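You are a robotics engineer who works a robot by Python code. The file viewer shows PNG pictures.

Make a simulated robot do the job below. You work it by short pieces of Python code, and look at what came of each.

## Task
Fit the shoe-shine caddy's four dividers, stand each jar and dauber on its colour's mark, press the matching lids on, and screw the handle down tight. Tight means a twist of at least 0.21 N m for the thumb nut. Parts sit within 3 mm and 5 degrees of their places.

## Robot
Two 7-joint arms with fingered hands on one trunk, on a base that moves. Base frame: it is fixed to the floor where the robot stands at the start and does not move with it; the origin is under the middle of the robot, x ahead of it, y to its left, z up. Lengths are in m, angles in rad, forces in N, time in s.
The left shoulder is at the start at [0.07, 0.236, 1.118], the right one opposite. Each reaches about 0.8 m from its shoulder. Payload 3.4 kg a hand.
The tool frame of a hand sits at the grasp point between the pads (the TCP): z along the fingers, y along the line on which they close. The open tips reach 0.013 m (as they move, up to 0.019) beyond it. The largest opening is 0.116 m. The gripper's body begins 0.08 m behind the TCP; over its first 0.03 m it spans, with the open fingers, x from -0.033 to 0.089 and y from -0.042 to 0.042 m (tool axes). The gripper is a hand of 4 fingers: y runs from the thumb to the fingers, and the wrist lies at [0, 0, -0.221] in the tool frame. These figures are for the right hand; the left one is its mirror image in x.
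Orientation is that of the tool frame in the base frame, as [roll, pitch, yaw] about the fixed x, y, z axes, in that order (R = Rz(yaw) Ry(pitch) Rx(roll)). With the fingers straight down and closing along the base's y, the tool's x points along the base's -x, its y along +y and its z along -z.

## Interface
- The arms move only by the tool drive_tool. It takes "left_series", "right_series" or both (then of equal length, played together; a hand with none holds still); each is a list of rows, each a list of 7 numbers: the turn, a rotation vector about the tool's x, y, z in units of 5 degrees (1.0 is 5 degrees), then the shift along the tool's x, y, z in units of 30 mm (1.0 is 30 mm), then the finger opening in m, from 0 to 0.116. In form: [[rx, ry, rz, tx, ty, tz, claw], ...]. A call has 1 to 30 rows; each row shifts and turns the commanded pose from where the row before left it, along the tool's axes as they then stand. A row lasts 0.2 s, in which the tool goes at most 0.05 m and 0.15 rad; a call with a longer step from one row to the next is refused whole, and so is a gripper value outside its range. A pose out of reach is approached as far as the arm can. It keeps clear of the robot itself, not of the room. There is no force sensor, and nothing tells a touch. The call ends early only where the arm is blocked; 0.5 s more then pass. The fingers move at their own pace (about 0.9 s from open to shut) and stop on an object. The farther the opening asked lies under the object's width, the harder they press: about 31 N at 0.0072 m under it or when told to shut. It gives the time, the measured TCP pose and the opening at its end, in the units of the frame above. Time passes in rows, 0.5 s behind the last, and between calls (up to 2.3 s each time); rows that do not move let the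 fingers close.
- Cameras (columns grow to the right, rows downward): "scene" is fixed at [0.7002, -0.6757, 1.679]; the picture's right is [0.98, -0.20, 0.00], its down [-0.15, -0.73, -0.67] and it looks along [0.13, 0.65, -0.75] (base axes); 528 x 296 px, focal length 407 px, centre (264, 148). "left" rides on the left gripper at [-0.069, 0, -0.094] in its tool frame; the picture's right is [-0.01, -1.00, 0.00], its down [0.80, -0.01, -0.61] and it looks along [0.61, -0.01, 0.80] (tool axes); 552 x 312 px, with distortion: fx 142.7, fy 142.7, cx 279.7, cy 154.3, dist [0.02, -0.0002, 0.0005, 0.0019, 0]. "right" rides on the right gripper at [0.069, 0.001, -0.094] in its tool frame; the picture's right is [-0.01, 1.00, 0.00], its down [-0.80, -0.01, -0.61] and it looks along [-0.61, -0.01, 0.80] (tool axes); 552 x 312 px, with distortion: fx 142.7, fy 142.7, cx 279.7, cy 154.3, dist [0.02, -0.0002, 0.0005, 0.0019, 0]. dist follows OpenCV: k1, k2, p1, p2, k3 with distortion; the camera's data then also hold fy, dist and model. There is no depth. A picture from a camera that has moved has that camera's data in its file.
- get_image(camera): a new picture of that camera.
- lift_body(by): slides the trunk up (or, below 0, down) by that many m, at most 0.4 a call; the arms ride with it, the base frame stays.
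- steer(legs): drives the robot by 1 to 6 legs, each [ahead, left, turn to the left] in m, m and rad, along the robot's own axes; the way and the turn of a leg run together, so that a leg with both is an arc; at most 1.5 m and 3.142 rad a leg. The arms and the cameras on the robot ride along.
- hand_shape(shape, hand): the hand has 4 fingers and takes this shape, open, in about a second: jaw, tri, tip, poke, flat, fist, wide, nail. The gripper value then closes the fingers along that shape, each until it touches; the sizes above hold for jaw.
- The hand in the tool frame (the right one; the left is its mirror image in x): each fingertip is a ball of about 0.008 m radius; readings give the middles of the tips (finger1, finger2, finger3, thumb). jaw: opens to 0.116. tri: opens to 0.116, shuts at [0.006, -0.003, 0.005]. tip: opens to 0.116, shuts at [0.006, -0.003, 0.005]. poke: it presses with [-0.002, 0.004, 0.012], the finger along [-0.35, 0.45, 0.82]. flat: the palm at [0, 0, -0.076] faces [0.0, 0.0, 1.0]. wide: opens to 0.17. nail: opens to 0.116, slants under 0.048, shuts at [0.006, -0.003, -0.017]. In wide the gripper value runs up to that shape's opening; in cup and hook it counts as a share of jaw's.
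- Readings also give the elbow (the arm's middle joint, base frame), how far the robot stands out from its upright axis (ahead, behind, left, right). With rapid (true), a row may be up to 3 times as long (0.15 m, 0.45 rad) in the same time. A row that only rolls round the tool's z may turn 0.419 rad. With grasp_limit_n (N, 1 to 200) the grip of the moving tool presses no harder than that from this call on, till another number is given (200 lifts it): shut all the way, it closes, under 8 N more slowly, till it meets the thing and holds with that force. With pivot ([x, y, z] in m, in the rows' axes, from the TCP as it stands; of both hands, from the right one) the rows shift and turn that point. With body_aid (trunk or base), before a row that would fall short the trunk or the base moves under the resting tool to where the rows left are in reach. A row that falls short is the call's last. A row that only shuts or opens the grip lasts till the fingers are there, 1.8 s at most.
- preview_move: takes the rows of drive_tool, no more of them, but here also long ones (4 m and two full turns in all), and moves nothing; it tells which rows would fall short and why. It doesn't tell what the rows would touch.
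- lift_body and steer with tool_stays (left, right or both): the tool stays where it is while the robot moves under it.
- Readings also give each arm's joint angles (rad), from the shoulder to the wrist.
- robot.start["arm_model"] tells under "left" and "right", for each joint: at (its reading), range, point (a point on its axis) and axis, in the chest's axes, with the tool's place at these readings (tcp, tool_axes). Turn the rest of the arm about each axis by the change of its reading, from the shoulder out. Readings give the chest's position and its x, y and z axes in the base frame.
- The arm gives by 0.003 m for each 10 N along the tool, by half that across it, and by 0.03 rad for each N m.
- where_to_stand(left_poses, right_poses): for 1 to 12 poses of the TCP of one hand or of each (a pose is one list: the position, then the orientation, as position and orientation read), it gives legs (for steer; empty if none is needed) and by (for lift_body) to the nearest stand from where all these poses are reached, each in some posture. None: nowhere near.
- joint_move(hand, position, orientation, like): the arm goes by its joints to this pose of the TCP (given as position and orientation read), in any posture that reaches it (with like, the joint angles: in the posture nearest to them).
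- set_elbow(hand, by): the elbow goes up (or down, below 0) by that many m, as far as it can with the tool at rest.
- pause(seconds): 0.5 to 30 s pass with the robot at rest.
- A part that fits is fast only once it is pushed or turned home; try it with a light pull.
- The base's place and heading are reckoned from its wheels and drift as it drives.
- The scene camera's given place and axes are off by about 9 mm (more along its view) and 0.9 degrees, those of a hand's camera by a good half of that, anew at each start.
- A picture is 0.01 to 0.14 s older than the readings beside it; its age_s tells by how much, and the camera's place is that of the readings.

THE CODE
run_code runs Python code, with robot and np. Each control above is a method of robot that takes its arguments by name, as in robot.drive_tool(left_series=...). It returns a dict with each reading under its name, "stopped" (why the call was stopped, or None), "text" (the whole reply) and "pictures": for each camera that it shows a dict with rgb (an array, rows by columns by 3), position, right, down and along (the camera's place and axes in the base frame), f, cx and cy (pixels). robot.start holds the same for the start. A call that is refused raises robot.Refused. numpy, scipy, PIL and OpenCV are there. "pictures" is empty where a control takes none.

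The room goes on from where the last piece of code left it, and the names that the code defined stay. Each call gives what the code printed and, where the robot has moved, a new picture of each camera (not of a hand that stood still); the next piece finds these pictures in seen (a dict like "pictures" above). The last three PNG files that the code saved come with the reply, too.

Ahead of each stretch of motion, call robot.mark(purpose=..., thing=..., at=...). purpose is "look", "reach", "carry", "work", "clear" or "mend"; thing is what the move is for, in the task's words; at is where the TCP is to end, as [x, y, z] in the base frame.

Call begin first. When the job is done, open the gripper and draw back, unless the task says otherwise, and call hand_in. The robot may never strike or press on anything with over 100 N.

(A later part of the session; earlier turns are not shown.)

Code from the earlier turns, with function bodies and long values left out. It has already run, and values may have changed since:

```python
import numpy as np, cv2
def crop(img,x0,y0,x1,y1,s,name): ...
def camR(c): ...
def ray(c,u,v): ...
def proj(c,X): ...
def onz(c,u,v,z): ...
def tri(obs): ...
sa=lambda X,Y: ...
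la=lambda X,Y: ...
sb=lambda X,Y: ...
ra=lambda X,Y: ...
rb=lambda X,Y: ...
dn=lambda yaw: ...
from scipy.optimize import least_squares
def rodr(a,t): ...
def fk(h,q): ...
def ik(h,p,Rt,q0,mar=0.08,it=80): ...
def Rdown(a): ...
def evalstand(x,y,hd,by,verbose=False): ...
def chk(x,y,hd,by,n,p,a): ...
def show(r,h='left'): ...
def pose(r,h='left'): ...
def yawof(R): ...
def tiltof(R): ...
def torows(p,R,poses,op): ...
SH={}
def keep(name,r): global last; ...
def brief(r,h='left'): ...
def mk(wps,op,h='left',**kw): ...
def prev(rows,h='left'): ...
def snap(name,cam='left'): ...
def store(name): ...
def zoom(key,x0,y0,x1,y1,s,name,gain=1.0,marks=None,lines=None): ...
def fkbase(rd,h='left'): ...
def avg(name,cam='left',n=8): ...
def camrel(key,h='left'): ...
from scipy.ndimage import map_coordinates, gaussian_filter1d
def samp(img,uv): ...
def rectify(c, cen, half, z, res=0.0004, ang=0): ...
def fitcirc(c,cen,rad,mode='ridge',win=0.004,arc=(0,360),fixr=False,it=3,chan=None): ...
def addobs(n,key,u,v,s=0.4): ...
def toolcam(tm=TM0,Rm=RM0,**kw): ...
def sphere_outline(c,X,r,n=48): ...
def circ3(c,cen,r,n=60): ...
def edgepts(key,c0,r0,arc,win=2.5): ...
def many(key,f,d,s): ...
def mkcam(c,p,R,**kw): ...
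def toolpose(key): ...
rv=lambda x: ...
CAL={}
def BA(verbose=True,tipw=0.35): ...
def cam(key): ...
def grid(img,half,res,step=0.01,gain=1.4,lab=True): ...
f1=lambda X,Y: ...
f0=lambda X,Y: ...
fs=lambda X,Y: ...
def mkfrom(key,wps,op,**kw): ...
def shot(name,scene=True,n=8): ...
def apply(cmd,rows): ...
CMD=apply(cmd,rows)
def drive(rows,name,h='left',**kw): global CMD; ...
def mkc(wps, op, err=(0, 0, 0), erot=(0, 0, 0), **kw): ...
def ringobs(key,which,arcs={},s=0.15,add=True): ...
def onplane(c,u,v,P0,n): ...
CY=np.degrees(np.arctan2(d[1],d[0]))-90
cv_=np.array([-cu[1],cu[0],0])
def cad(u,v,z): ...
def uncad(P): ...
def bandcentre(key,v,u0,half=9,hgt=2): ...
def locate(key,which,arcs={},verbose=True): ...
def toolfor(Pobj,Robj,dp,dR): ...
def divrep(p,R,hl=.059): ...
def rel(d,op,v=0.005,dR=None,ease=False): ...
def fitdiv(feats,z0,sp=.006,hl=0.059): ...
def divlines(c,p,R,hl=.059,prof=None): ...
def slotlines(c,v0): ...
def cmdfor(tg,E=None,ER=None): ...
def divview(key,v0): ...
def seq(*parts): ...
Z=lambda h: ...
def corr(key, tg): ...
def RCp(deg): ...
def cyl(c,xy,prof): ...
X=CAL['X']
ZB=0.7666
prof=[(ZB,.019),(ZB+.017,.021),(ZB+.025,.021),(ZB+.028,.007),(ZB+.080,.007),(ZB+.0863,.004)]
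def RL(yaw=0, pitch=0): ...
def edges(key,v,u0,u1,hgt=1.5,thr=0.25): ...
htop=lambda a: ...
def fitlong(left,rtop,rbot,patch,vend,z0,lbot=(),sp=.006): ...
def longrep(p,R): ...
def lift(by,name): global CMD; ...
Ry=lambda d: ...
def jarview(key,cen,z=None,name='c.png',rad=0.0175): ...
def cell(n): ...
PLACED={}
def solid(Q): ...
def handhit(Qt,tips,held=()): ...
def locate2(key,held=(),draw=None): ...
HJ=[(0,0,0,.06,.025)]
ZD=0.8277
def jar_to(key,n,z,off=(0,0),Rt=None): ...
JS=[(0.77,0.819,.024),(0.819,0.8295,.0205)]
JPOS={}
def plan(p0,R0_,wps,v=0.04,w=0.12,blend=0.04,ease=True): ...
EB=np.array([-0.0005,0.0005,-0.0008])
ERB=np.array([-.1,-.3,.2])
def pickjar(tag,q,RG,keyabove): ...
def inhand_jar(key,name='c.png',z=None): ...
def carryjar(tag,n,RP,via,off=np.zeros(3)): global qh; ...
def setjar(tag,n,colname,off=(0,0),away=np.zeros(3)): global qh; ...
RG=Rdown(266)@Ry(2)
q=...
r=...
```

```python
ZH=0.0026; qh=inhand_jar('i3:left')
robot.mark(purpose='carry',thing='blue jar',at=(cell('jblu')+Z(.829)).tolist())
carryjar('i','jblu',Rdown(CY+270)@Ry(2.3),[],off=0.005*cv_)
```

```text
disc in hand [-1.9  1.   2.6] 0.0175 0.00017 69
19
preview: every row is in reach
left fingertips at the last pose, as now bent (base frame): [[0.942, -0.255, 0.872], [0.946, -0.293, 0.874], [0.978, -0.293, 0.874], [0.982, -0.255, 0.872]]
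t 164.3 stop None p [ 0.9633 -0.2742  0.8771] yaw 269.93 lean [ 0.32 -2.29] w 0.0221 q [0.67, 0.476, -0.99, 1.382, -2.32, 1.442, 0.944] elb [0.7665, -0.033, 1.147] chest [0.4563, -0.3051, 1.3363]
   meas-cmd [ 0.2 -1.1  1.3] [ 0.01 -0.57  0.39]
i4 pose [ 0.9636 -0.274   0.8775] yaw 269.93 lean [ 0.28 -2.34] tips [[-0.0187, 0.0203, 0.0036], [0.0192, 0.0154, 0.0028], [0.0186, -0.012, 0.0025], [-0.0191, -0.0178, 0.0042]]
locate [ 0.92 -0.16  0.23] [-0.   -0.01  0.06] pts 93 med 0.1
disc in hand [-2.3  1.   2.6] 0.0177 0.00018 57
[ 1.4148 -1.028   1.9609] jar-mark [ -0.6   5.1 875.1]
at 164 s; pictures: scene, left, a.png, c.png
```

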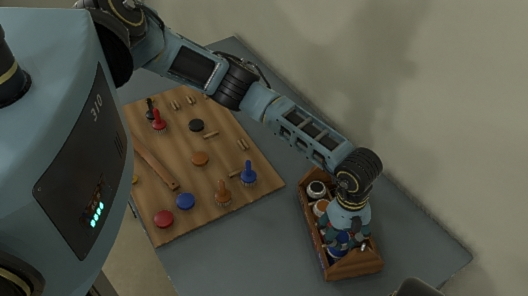

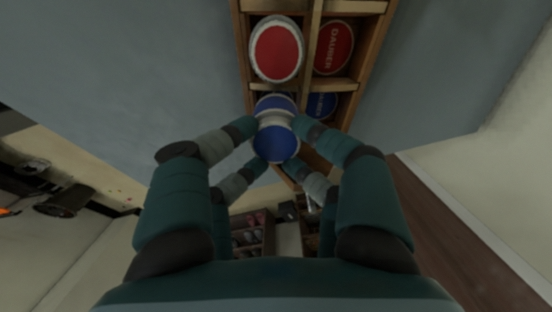

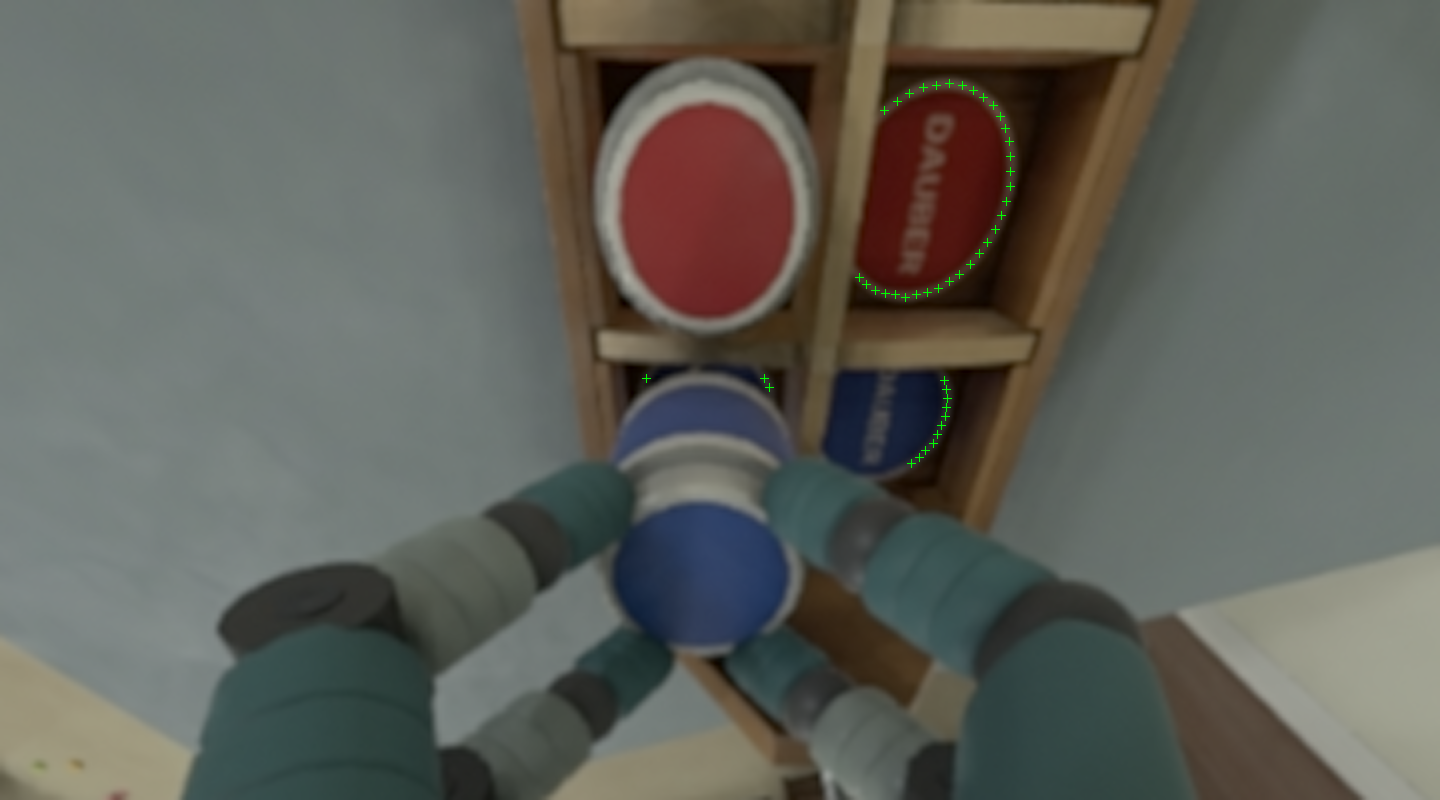

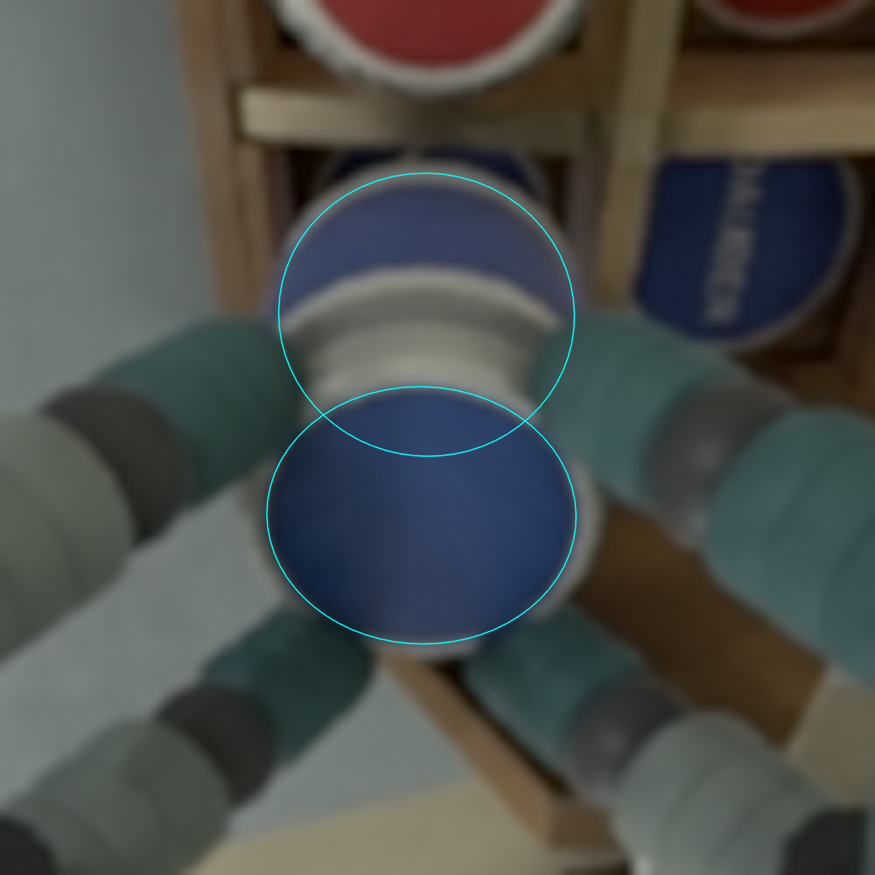

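```python
setjar('i','jblu','blue',off=(0,0.0010),away=0.004*cv_); print(JPOS)
```

```text
t 166.0 stop None p [ 0.9634 -0.2761  0.8353] yaw 269.82 lean [-0.04 -2.29] w 0.0221 q [0.651, 0.415, -1.021, 1.229, -2.344, 1.332, 0.897] elb [0.7619, -0.0481, 1.1373] chest [0.4562, -0.3054, 1.3363]
   meas-cmd [0.1 1.1 2.9] [ 0.01 -0.22  0.26]
i5 pose [ 0.9632 -0.2756  0.8354] yaw 269.80 lean [ 0.02 -2.31] tips [[-0.0191, 0.0192, 0.0034], [0.0194, 0.0137, 0.0026], [0.0185, -0.013, 0.0027], [-0.0191, -0.0178, 0.0042]]
locate [ 0.33 -0.42 -0.16] [-0.02  0.    0.11] pts 74 med 0.07
disc in hand [-2.4  0.8  2.6] 0.0177 0.00017 62
[0.259  1.113  2.8571] jar-mark [ -1.4   3.2 832.6]
CHECK
{'blk': array([ 0.9645, -0.0986,  0.8277]), 'br': array([ 0.9646, -0.1572,  0.8277]), 'red': array([ 0.9646, -0.2175,  0.8277])}
at 166 s; pictures: scene, left, b.png
```

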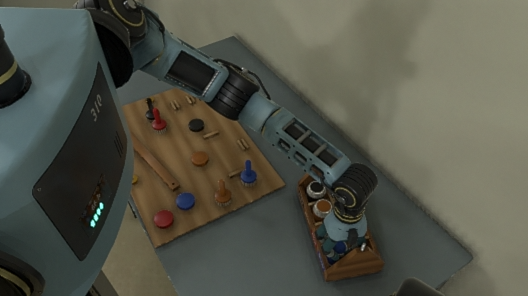

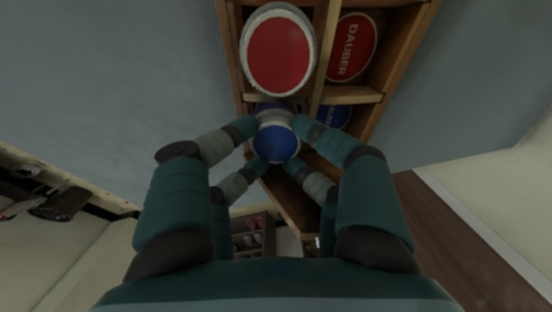

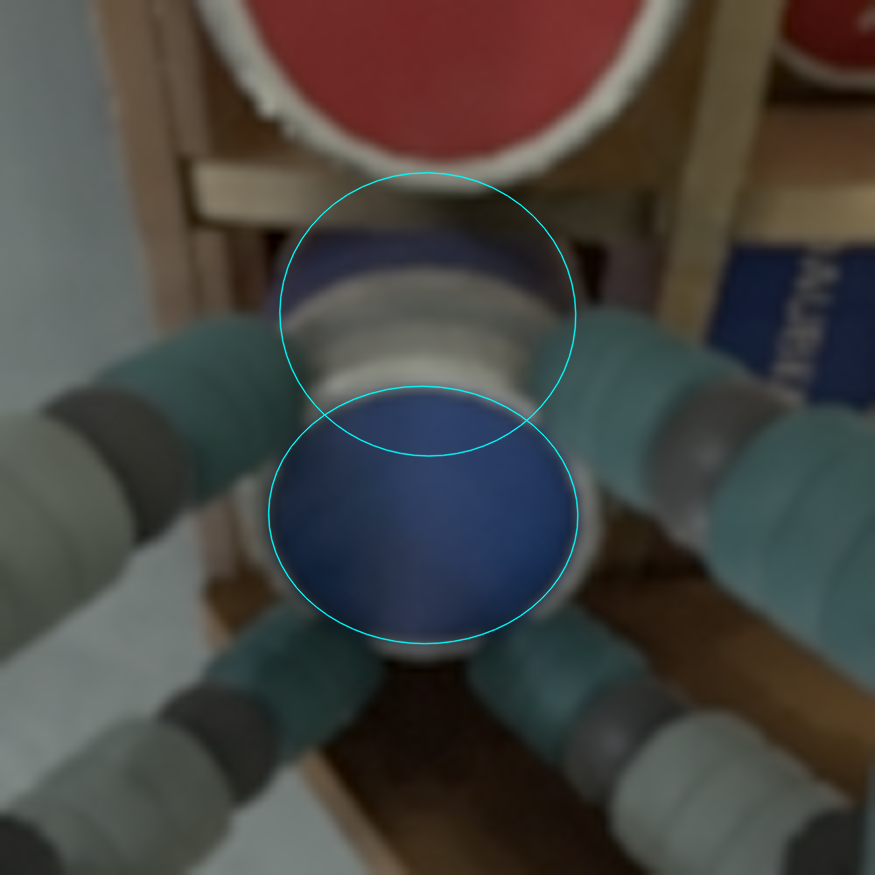

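```python
tag='i'; n='jblu'
t1=jar_to('i5:left',n,ZD+.002,(0,0.0008)); t2=(t1[0]+Z(-.0025),t1[1])
r=drive(seq(([t1],0.0),([t2],0.0)),tag+'6'); shot(tag+'6',False,3); p,R=locate2(tag+'6:left',HJ); qh=inhand_jar('i6:left'); print((p-CMD[0])*1000,'jar-mark',np.round((p+R@qh-cell(n))*1000,1))
```

```text
t 167.1 stop None p [ 0.9648 -0.2803  0.8293] yaw 269.82 lean [-0.04 -2.29] w 0.0222 q [0.656, 0.391, -1.026, 1.19, -2.347, 1.316, 0.888] elb [0.7654, -0.056, 1.1399] chest [0.4562, -0.3051, 1.3363]
   meas-cmd [ 0.2 -0.7  2.3] [ 0.01 -0.22  0.26]
i6 pose [ 0.9645 -0.2801  0.8299] yaw 269.83 lean [ 0.02 -2.3 ] tips [[-0.0191, 0.0192, 0.0034], [0.0194, 0.0137, 0.0026], [0.0185, -0.013, 0.0027], [-0.0191, -0.0178, 0.0042]]
locate [0.6  0.45 0.13] [-0.01 -0.01  0.11] pts 66 med 0.06
disc in hand [-2.3  0.8  2.6] 0.0177 0.00024 59
[ 0.5124 -0.0621  3.0284] jar-mark [  0.3  -0.4 827.4]
at 167 s; pictures: scene, left, c.png
```

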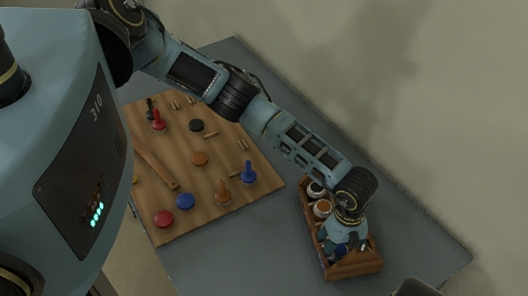

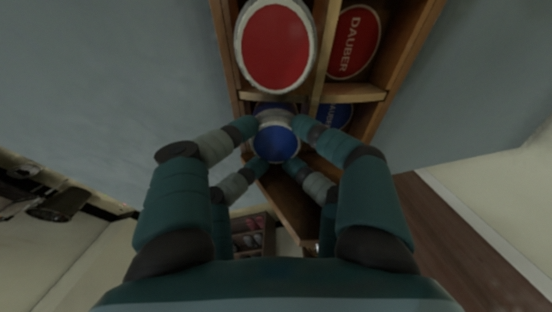

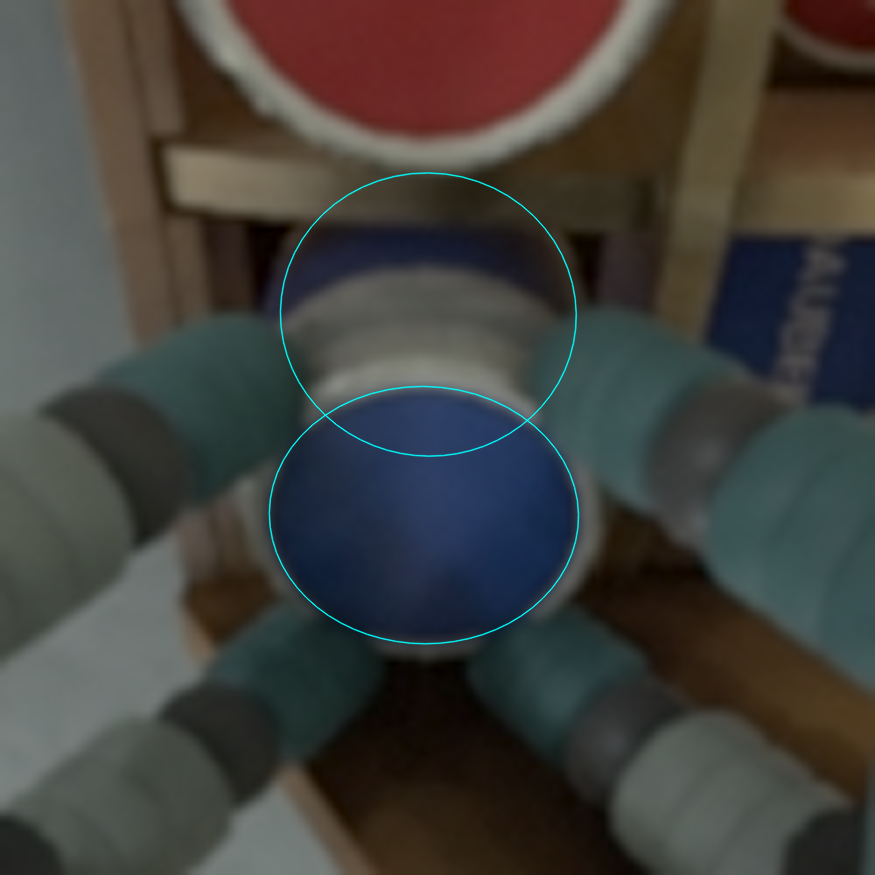

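```python
robot.mark(purpose='clear',thing='blue jar',at=(CMD[0]+Z(.06)).tolist())
r=drive(seq(('grip',0.036),([(CMD[0]+0.002*cv_+Z(.012),CMD[1]),(CMD[0]+0.007*cv_+Z(.06),CMD[1])],0.036,dict(v=.018,ease=False,blend=.005))),tag+'7'); shot(tag+'7',True,6)
PLACED[n]=JS; p,R=locate2(tag+'7:left'); JPOS[n[1:]]=jarview(tag+'7:left',cell(n)+Z(ZD)); print(JPOS)
```

```text
t 169.3 stop None p [ 0.9625 -0.2708  0.888 ] yaw 269.93 lean [ 0.03 -2.41] w 0.0368 q [0.679, 0.503, -0.988, 1.421, -2.299, 1.466, 0.955] elb [0.7713, -0.026, 1.1525] chest [0.4561, -0.305, 1.3363]
   meas-cmd [-2.1  1.8  1. ] [-0.11 -0.28  0.38]
i7 pose [ 0.9631 -0.2709  0.888 ] yaw 269.88 lean [-0.01 -2.37] tips [[-0.0196, 0.0264, 0.0037], [0.0194, 0.0257, 0.0056], [0.0194, -0.0261, 0.0044], [-0.019, -0.0267, 0.004]]
locate [0.85 1.26 0.44] [ 0.01 -0.02  0.04] pts 85 med 0.12
top [ 0.9642 -0.2756  0.8277] 0.0174 0.00015 72 off [0.2 1.4]
{'blk': array([ 0.9645, -0.0986,  0.8277]), 'br': array([ 0.9646, -0.1572,  0.8277]), 'red': array([ 0.9646, -0.2175,  0.8277]), 'blu': array([ 0.9642, -0.2756,  0.8277])}
at 169 s; pictures: scene, left, c.png
```

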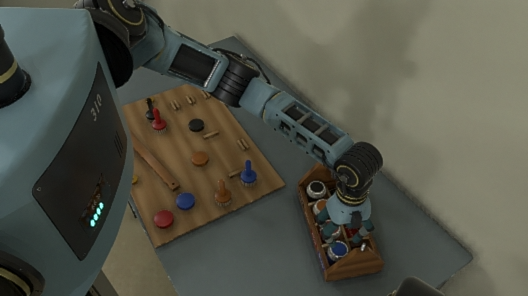

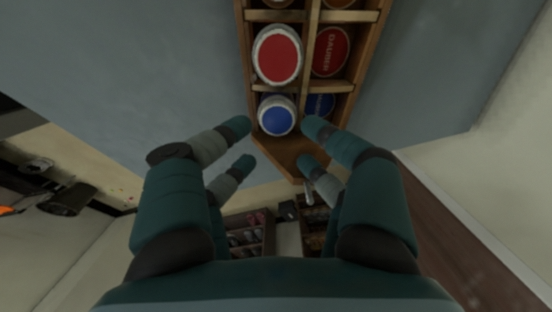

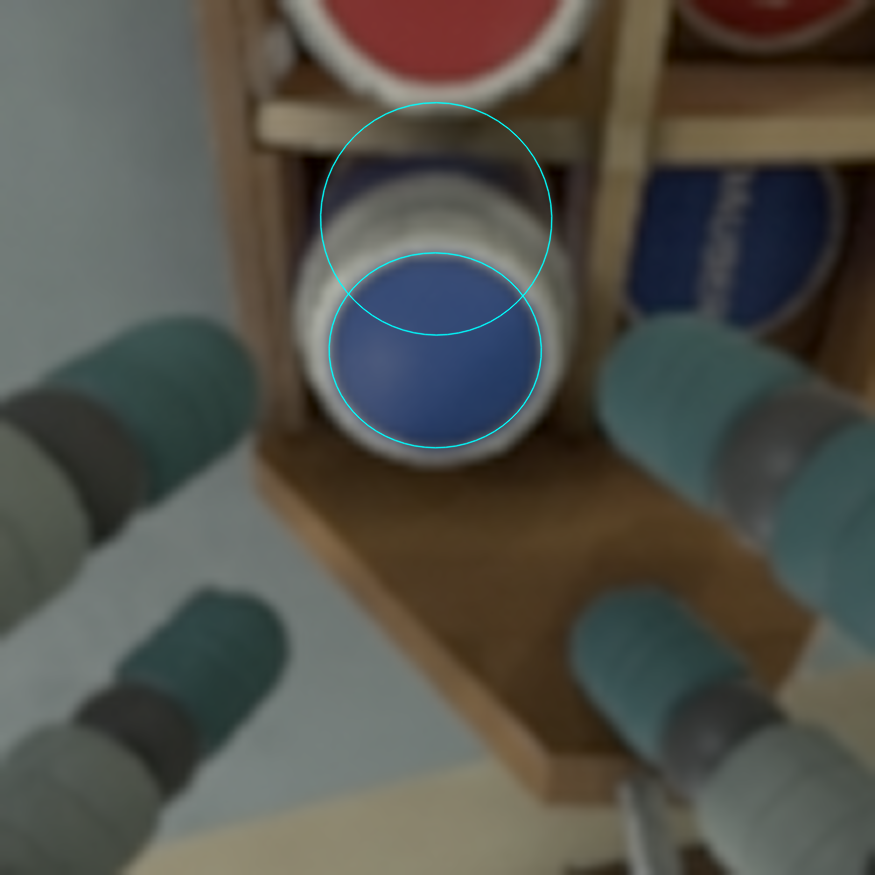

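```python
print(jarview('i7:left',JPOS['red'],name='b.png'))
QD=np.array([0.019,0,0]); ZDG=0.843
RG=Rdown(268); xy=X['dblu'][:2]; g=np.r_[xy,ZDG]-RG@QD; G=cmdfor((g+Z(.042),RG),EB,ERB)
rows=seq(([(CMD[0]+Z(.06),CMD[1]),(G[0]+Z(.06),G[1]),G],0.036,dict(v=.044,w=.13,blend=.05))); print(len(rows)); r=prev(rows)
if 'every row' in r['text']:
    robot.mark(purpose='reach',thing='blue dauber',at=g.tolist())
    r=drive(rows,'j1'); shot('j1'); c=cam('j1:left'); zoom('j1:left',215,80,340,205,7,'c.png',1.4,lines=cyl(c,xy,prof)); zoom('j1:left',215,80,340,205,7,'b.png',1.4)
```

```text
top [ 0.9649 -0.2172  0.8277] 0.0176 7e-05 72 off [0.3 0.3]
[ 0.9649 -0.2172  0.8277]
14
preview: every row is in reach
left fingertips at the last pose, as now bent (base frame): [[0.779, 0.04, 0.882], [0.778, 0.002, 0.881], [0.83, 0.0, 0.881], [0.831, 0.038, 0.882]]
t 173.4 stop None p [0.8047 0.0187 0.8839] yaw 268.04 lean [-0.26  0.01] w 0.0368 q [0.059, 1.635, -0.955, 2.093, -2.059, 0.787, 0.906] elb [0.6623, 0.1705, 1.3318] chest [0.4542, -0.3043, 1.3367]
   meas-cmd [-1.1 -2.6 -1.9] [-0.09 -0.04  0.24]
j1 pose [0.8043 0.0192 0.8845] yaw 268.07 lean [-0.23  0.  ] tips [[-0.0196, 0.0264, 0.0037], [0.0194, 0.0257, 0.0056], [0.0194, -0.0261, 0.0044], [-0.019, -0.0267, 0.004]]
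at 173 s; pictures: scene, left, c.png, b.png
```

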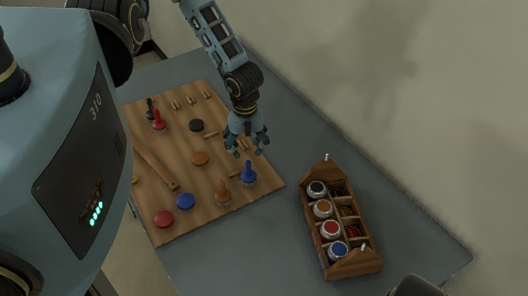

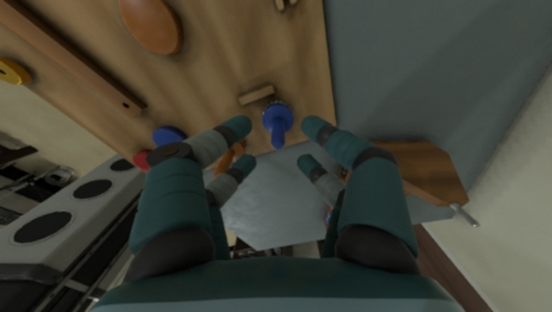

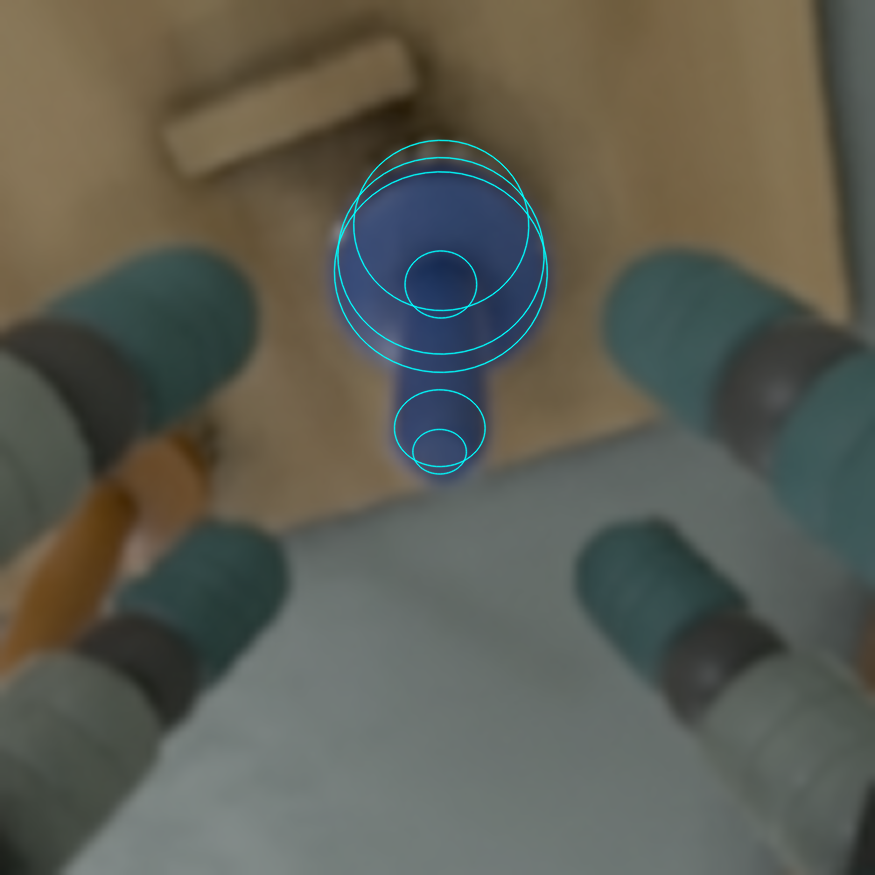

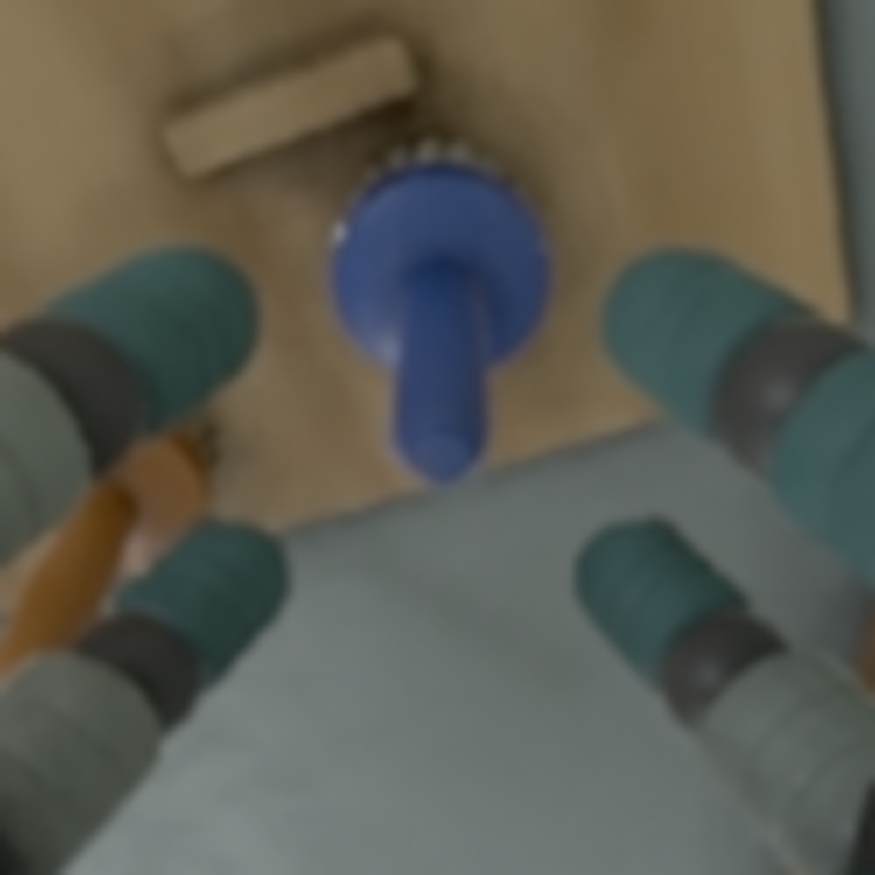

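```python
from scipy.spatial import ConvexHull
TH=np.linspace(0,2*np.pi,72,endpoint=False)
def hull(c,o,Rb,circs):
    P=np.vstack([o+(np.stack([r*np.cos(TH),r*np.sin(TH),0*TH+z],1))@Rb.T for z,r in circs]); uv=proj(c,P); h=ConvexHull(uv); return uv[h.vertices],P[h.vertices]
def sdist(H,U):
    E=np.roll(H,-1,0)-H; N=np.c_[E[:,1],-E[:,0]]; N/=np.linalg.norm(N,axis=1)[:,None]+1e-12
    return ((U[:,None]-H[None])*N[None]).sum(-1).max(1)
def resamp(H,P,step=.7):
    Hc=np.vstack([H,H[:1]]); Pc=np.vstack([P,P[:1]]); d=np.linalg.norm(np.diff(Hc,axis=0),axis=1); s=np.r_[0,np.cumsum(d)]; t=np.arange(0,s[-1],step)
    U=np.c_[np.interp(t,s,Hc[:,0]),np.interp(t,s,Hc[:,1])]; W=np.stack([np.interp(t,s,Pc[:,k]) for k in range(3)],1); T=np.roll(U,-1,0)-np.roll(U,1,0); N=np.c_[T[:,1],-T[:,0]]; return U,N/np.linalg.norm(N,axis=1)[:,None],W
def edges(c,o,Rb,parts,win=2.5,occl=None):
    Hs=[hull(c,o,Rb,p) for p in parts]; out=[]
    for i,(H,P) in enumerate(Hs):
        U,N,W=resamp(H,P); ok=(U[:,0]>4)&(U[:,0]<c['rgb'].shape[1]-4)&(U[:,1]>4)&(U[:,1]<c['rgb'].shape[0]-4)
        for j,(H2,_) in enumerate(Hs):
            if j!=i: ok&=sdist(H2,U)>1.5
        if occl is not None: ok&=~occl(W)
        U,N=U[ok],N[ok]; t=np.linspace(-win,win,31); G=U[:,None]+N[:,None]*t[None,:,None]
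        if len(U)==0: out.append(U); continue
        s=np.linalg.norm(gaussian_filter1d(samp(c['rgb'],G),2,axis=1,order=1,mode='nearest'),axis=2); j=s[:,1:-1].argmax(1)+1; k=np.arange(len(U))
        den=np.minimum(s[k,j-1]-2*s[k,j]+s[k,j+1],-1e-9); off=(0.5*(s[k,j-1]-s[k,j+1])/den).clip(-1,1); good=(j>2)&(j<28)&(s[k,j]/(t[1]-t[0])>4)
        out.append((U+N*(t[j]+off*(t[1]-t[0]))[:,None])[good])
    return out
def occl_hand(key,c,frame=None):
    p,R=(np.zeros(3),np.eye(3)) if frame=='tool' else (CAL['tp'][key] if key in CAL['tp'] else toolpose(key)); tips=SH[key]['read']['left_fingertips']
    def f(W):
        tt=np.linspace(0.0,.9,140)[None,:,None]; S=W[:,None]+(c['position']-W)[:,None]*tt; h=handhit((S-p)@R,tips).any(1)
        return h
    return f
def dparts(a): return [[(a[0],a[1]),(a[2],a[1])],[(a[2]+.002,a[3]),(a[4],a[5]),(a[6],a[7])]]
A0=np.array([.018,.0213,.025,.006,.080,.0072,.0865,.0042])
views=[('j1:left','dblu'),('i1:left','dbr'),('i1:left','dblu'),('h3b:left','dred'),('h3b:left','dblk'),('h1:left','dred'),('h1:left','dblk')]
DP={'dblu':X['dblu'][:2].copy(),'dbr':X['dbr'][:2].copy(),'dred':X['dred'][:2]+[.0015,0],'dblk':np.array([.554,.306])}
names=list(DP); x=np.r_[A0,np.concatenate([DP[n] for n in names])]; x0=x.copy()
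for win in(4,3,2,2):
    OB=[]
    for k,n in views:
        c=cam(k); i=8+2*names.index(n); OB.append((c,i,edges(c,np.r_[x[i:i+2],ZB],np.eye(3),dparts(x[:8]),win,occl_hand(k,c))))
    def f(x):
        e=np.concatenate([sdist(hull(c,np.r_[x[i:i+2],ZB],np.eye(3),p)[0],U) for c,i,Us in OB for p,U in zip(dparts(x[:8]),Us) if len(U)])/.3
        return np.r_[(x-x0)/.003,e/(1+e*e)**.35]
    o=least_squares(f,x,x_scale=1e-3,diff_step=None); x=o.x
print(np.round(x[:8]*1000,1),{n:x[8+2*i:10+2*i] for i,n in enumerate(names)},np.median(np.abs(o.fun[16:]))*.3)
def dline(c,o,Rb,a): return [np.vstack([h,h[:1]]) for h in [hull(c,o,Rb,p)[0] for p in dparts(a)]]
c=cam('h3b:left'); zoom('h3b:left',280,10,530,110,6,'a.png',1.4,lines=dline(c,np.r_[x[12:14],ZB],np.eye(3),x[:8])+dline(c,np.r_[x[14:16],ZB],np.eye(3),x[:8]))
c=cam('j1:left'); zoom('j1:left',215,80,340,205,7,'c.png',1.4,lines=dline(c,np.r_[x[8:10],ZB],np.eye(3),x[:8]))
```

```text
[26.8 21.5 26.8  7.6 81.3  7.8 86.5  5.3] {'dblu': array([0.8047, 0.0028]), 'dbr': array([ 0.727 , -0.0462]), 'dred': array([0.5711, 0.2552]), 'dblk': array([0.5525, 0.3055])} 0.2723369002954081
at 173 s; pictures: a.png, c.png
```

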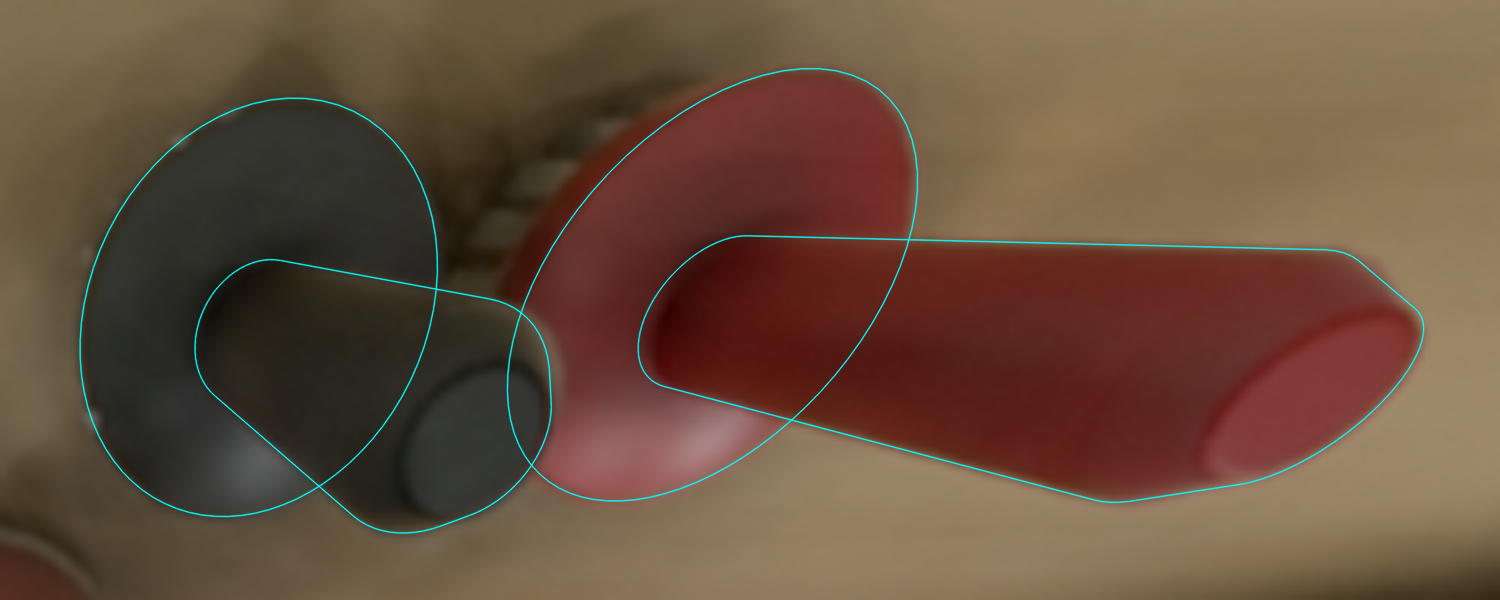

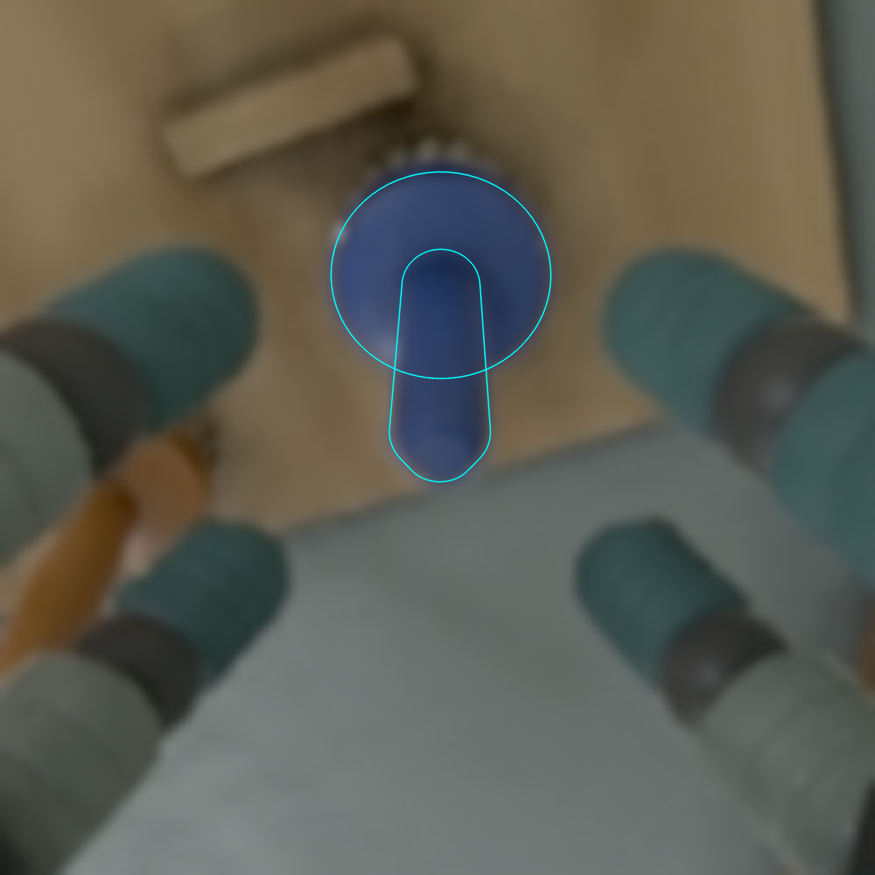

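```python
AD=np.array([.0225,.0215,.0268,.0076,.0813,.0076,.0865,.0052])
for i,nm in enumerate(names): DP[nm]=x[8+2*i:10+2*i].copy()
def dfit(key,xy,z0=ZB,tilt=False,name='c.png',zg=.072,box=(215,80,340,205),extra=None):
    c=cam(key); oc=occl_hand(key,c); x=np.r_[xy,0,0.]; x0=x.copy()
    if extra is not None: oc0=oc; oc=lambda W:oc0(W)|extra(c,W)
    def fr(x): Rb=rv([x[2],x[3],0]); return np.r_[x[:2],z0+zg]-Rb@[0,0,zg],Rb
    for win in(4,2.5,2):
        Us=edges(c,*fr(x),dparts(AD),win,oc)
        def f(x):
            e=np.concatenate([sdist(hull(c,*fr(x),p)[0],U) for p,U in zip(dparts(AD),Us) if len(U)])/.3
            return np.r_[(x-x0)/np.array([.004,.004]+[.05 if tilt else 1e-5]*2),e/(1+e*e)**.35]
        o=least_squares(f,x,x_scale=[1e-3,1e-3,1e-2,1e-2]); x=o.x
    print('dauber',np.round(x[:2],4),'tilt',np.round(np.degrees(x[2:]),1),'foot',np.round(fr(x)[0],4),'pts',[len(U) for U in Us],'med',round(np.median(np.abs(o.fun[4:]))*.3,2))
    zoom(key,*box,7,name,1.4,lines=dline(c,*fr(x),AD),marks=np.vstack(Us)[::4]); return x[:2],fr(x)[0]
def pickd(tag,xy,RG,op=0.030):
    G=corr(tag+'1:left',(np.r_[xy,ZDG]-RG@QD,RG))
    r=drive(seq(([G],op,dict(v=.016))),tag+'2'); p,R=shot(tag+'2',False,4); q2,_=dfit(tag+'2:left',xy,name='b.png'); d=R.T@(np.r_[q2,ZDG]-p)-QD; print('handle-pinch (tool)',np.round(d*1000,1))
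    return q2,d
xy,_=dfit('j1:left',DP['dblu']); q2,d=pickd('j',xy,RG)
```

```text
dauber [0.8048 0.0027] tilt [-0.  0.] foot [0.8048 0.0027 0.7666] pts [116, 52] med 0.18
t 174.8 stop None p [0.8082 0.023  0.8451] yaw 268.15 lean [0.21 0.22] w 0.0294 q [0.038, 1.499, -0.969, 1.962, -2.14, 0.778, 0.888] elb [0.6607, 0.1633, 1.2928] chest [0.4542, -0.3043, 1.3367]
   meas-cmd [ 1.2 -0.7  0.8] [ 0.12 -0.28  0.42]
j2 pose [0.8073 0.0234 0.8455] yaw 268.10 lean [0.22 0.25] tips [[-0.0192, 0.0229, 0.0048], [0.0186, 0.023, 0.0043], [0.0184, -0.0224, 0.0049], [-0.0191, -0.0223, 0.0041]]
dauber [0.8047 0.0026] tilt [0. 0.] foot [0.8047 0.0026 0.7666] pts [92, 88] med 0.2
handle-pinch (tool) [1.9 1.9 2.4]
at 175 s; pictures: scene, left, c.png, b.png
```

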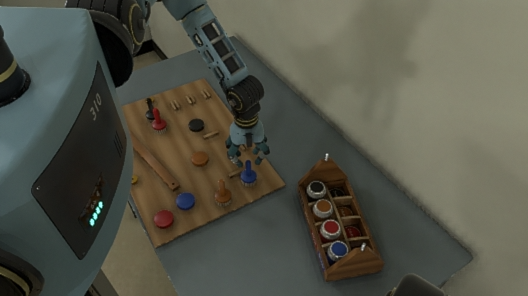

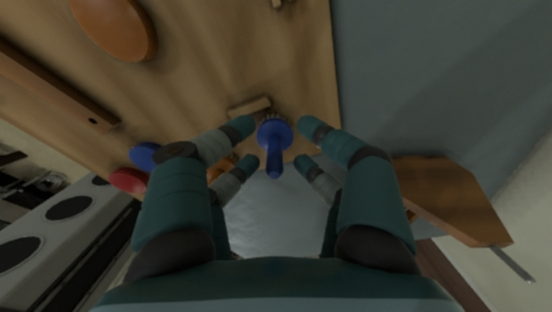

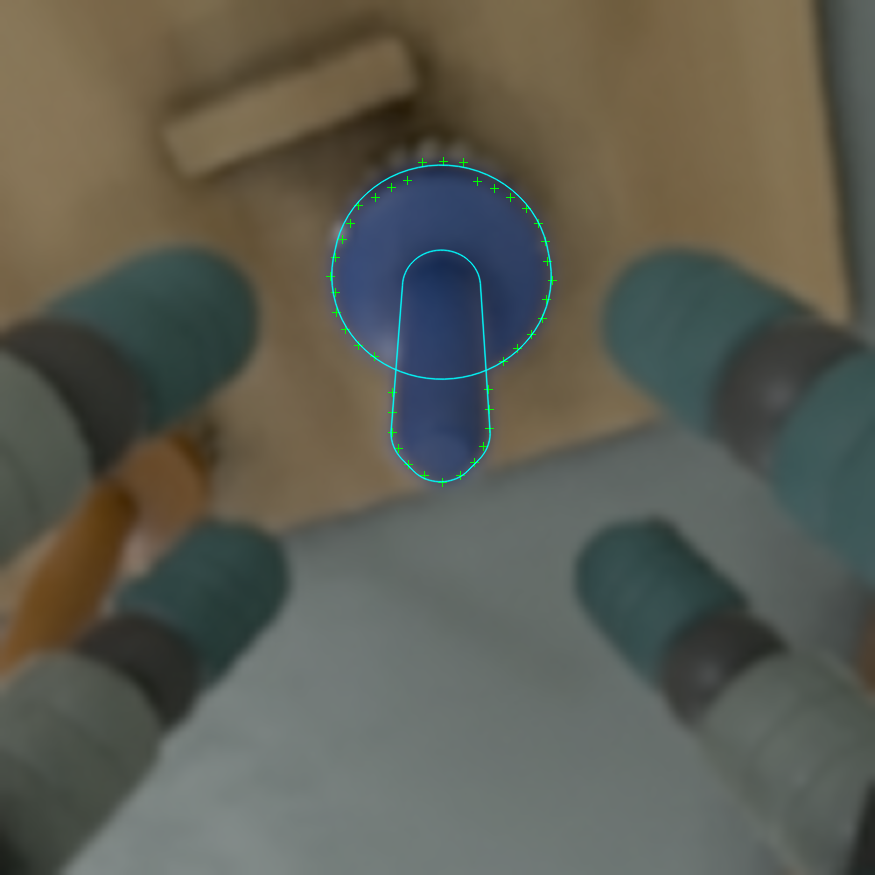

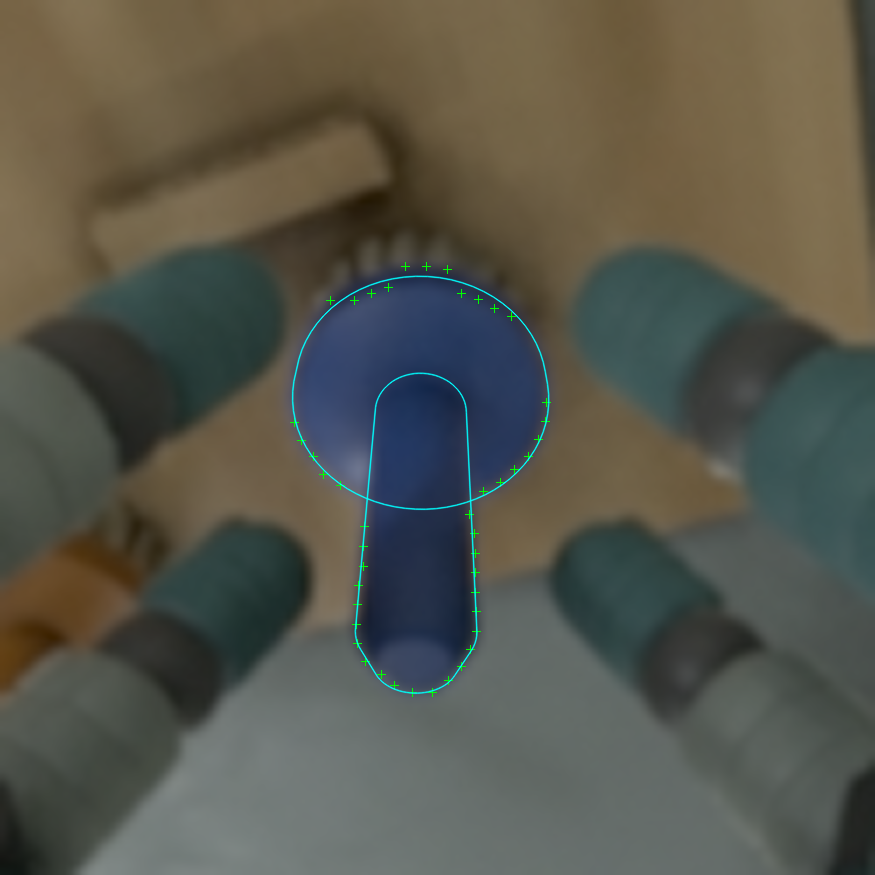

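```python
def closed(tag,d,k=0.7,op=0.026,F=15):
    parts=[([(CMD[0]+CMD[1]@(k*d),CMD[1])],op)] if np.linalg.norm(d[:2])>0.0013 or abs(d[2])>.003 else []
    r=drive(seq(*parts,('grip',0.0)),tag+'3',grasp_limit_n=F); return shot(tag+'3',False,6)
p,R=closed('j',d); q3,foot=dfit('j3:left',q2,tilt=True); print(R.T@(np.r_[q3,ZB+.072]-p))
```

```text
t 176.8 stop None p [0.806  0.0202 0.8439] yaw 268.15 lean [0.33 0.22] w 0.0034 q [0.037, 1.492, -0.97, 1.962, -2.15, 0.778, 0.895] elb [0.6612, 0.1659, 1.2924] chest [0.4542, -0.3043, 1.3367]
   meas-cmd [ 0.3 -2.3  1.3] [ 0.12 -0.4   0.42]
j3 pose [0.8059 0.021  0.8434] yaw 268.13 lean [0.34 0.3 ] tips [[-0.0198, 0.0062, 0.004], [0.0194, 0.0137, 0.0039], [0.0183, -0.0139, 0.0039], [-0.0195, -0.0044, 0.0033]]
dauber [0.8053 0.0003] tilt [ 0.9 -0. ] foot [0.8054 0.0014 0.7666] pts [16, 33] med 0.12
[ 0.0207 -0.0001  0.0047]
at 177 s; pictures: scene, left, c.png
```

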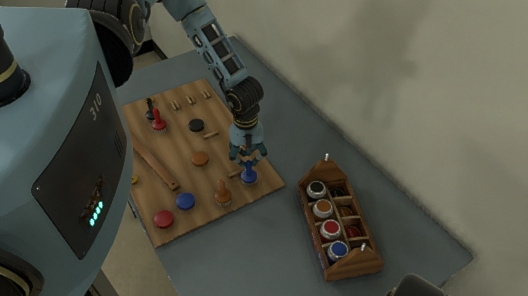

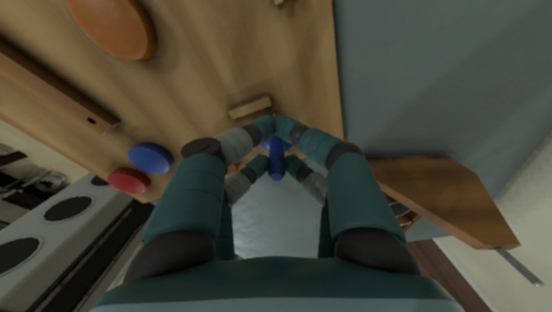

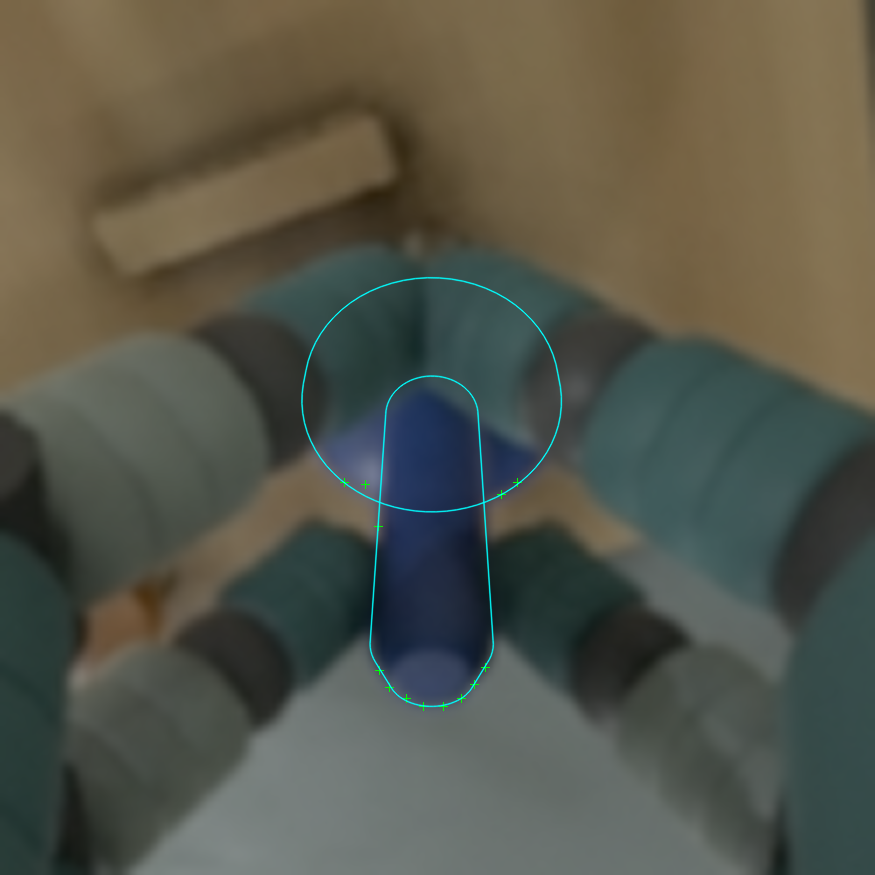

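```python
DZ=p[2]-ZB
def dinhand(key,name='c.png',extra=None):
    p,R=CAL['tp'][key] if key in CAL['tp'] else toolpose(key)
    q,foot=dfit(key,(p+R@np.array([.02,0,.005]))[:2],z0=p[2]-DZ,tilt=True,name=name,extra=extra); ft=R.T@(foot-p); print('pinch in tool',np.round(R.T@(np.r_[q,p[2]-DZ+.072]-p)*1000,1),'foot in tool',np.round(ft*1000,1)); return ft
robot.mark(purpose='carry',thing='blue dauber',at=(cell('dblu')+0.019*cv_+Z(.848)).tolist())
r=drive(seq(([(CMD[0]+Z(.02),CMD[1])],0.0,dict(v=.01,ease=False))),'j3a'); shot('j3a',False,5); ft=dinhand('j3a:left')
```

```text
t 177.7 stop None p [0.8042 0.0225 0.8625] yaw 268.10 lean [0.28 0.39] w 0.0034 q [0.04, 1.566, -0.963, 2.026, -2.117, 0.777, 0.909] elb [0.6613, 0.1679, 1.3099] chest [0.4541, -0.3044, 1.3367]
   meas-cmd [-1.5 -0.  -0.1] [ 0.29 -0.35  0.36]
j3a pose [0.8041 0.0228 0.8627] yaw 268.08 lean [0.26 0.34] tips [[-0.0198, 0.0062, 0.004], [0.0194, 0.0137, 0.0039], [0.0183, -0.0139, 0.0039], [-0.0195, -0.0044, 0.0033]]
dauber [0.8035 0.0021] tilt [0.9 0.1] foot [0.8034 0.0032 0.786 ] pts [16, 33] med 0.11
pinch in tool [20.7 -0.1  4.6] foot in tool [20.1  0.4 76.6]
at 178 s; pictures: scene, left, c.png
```

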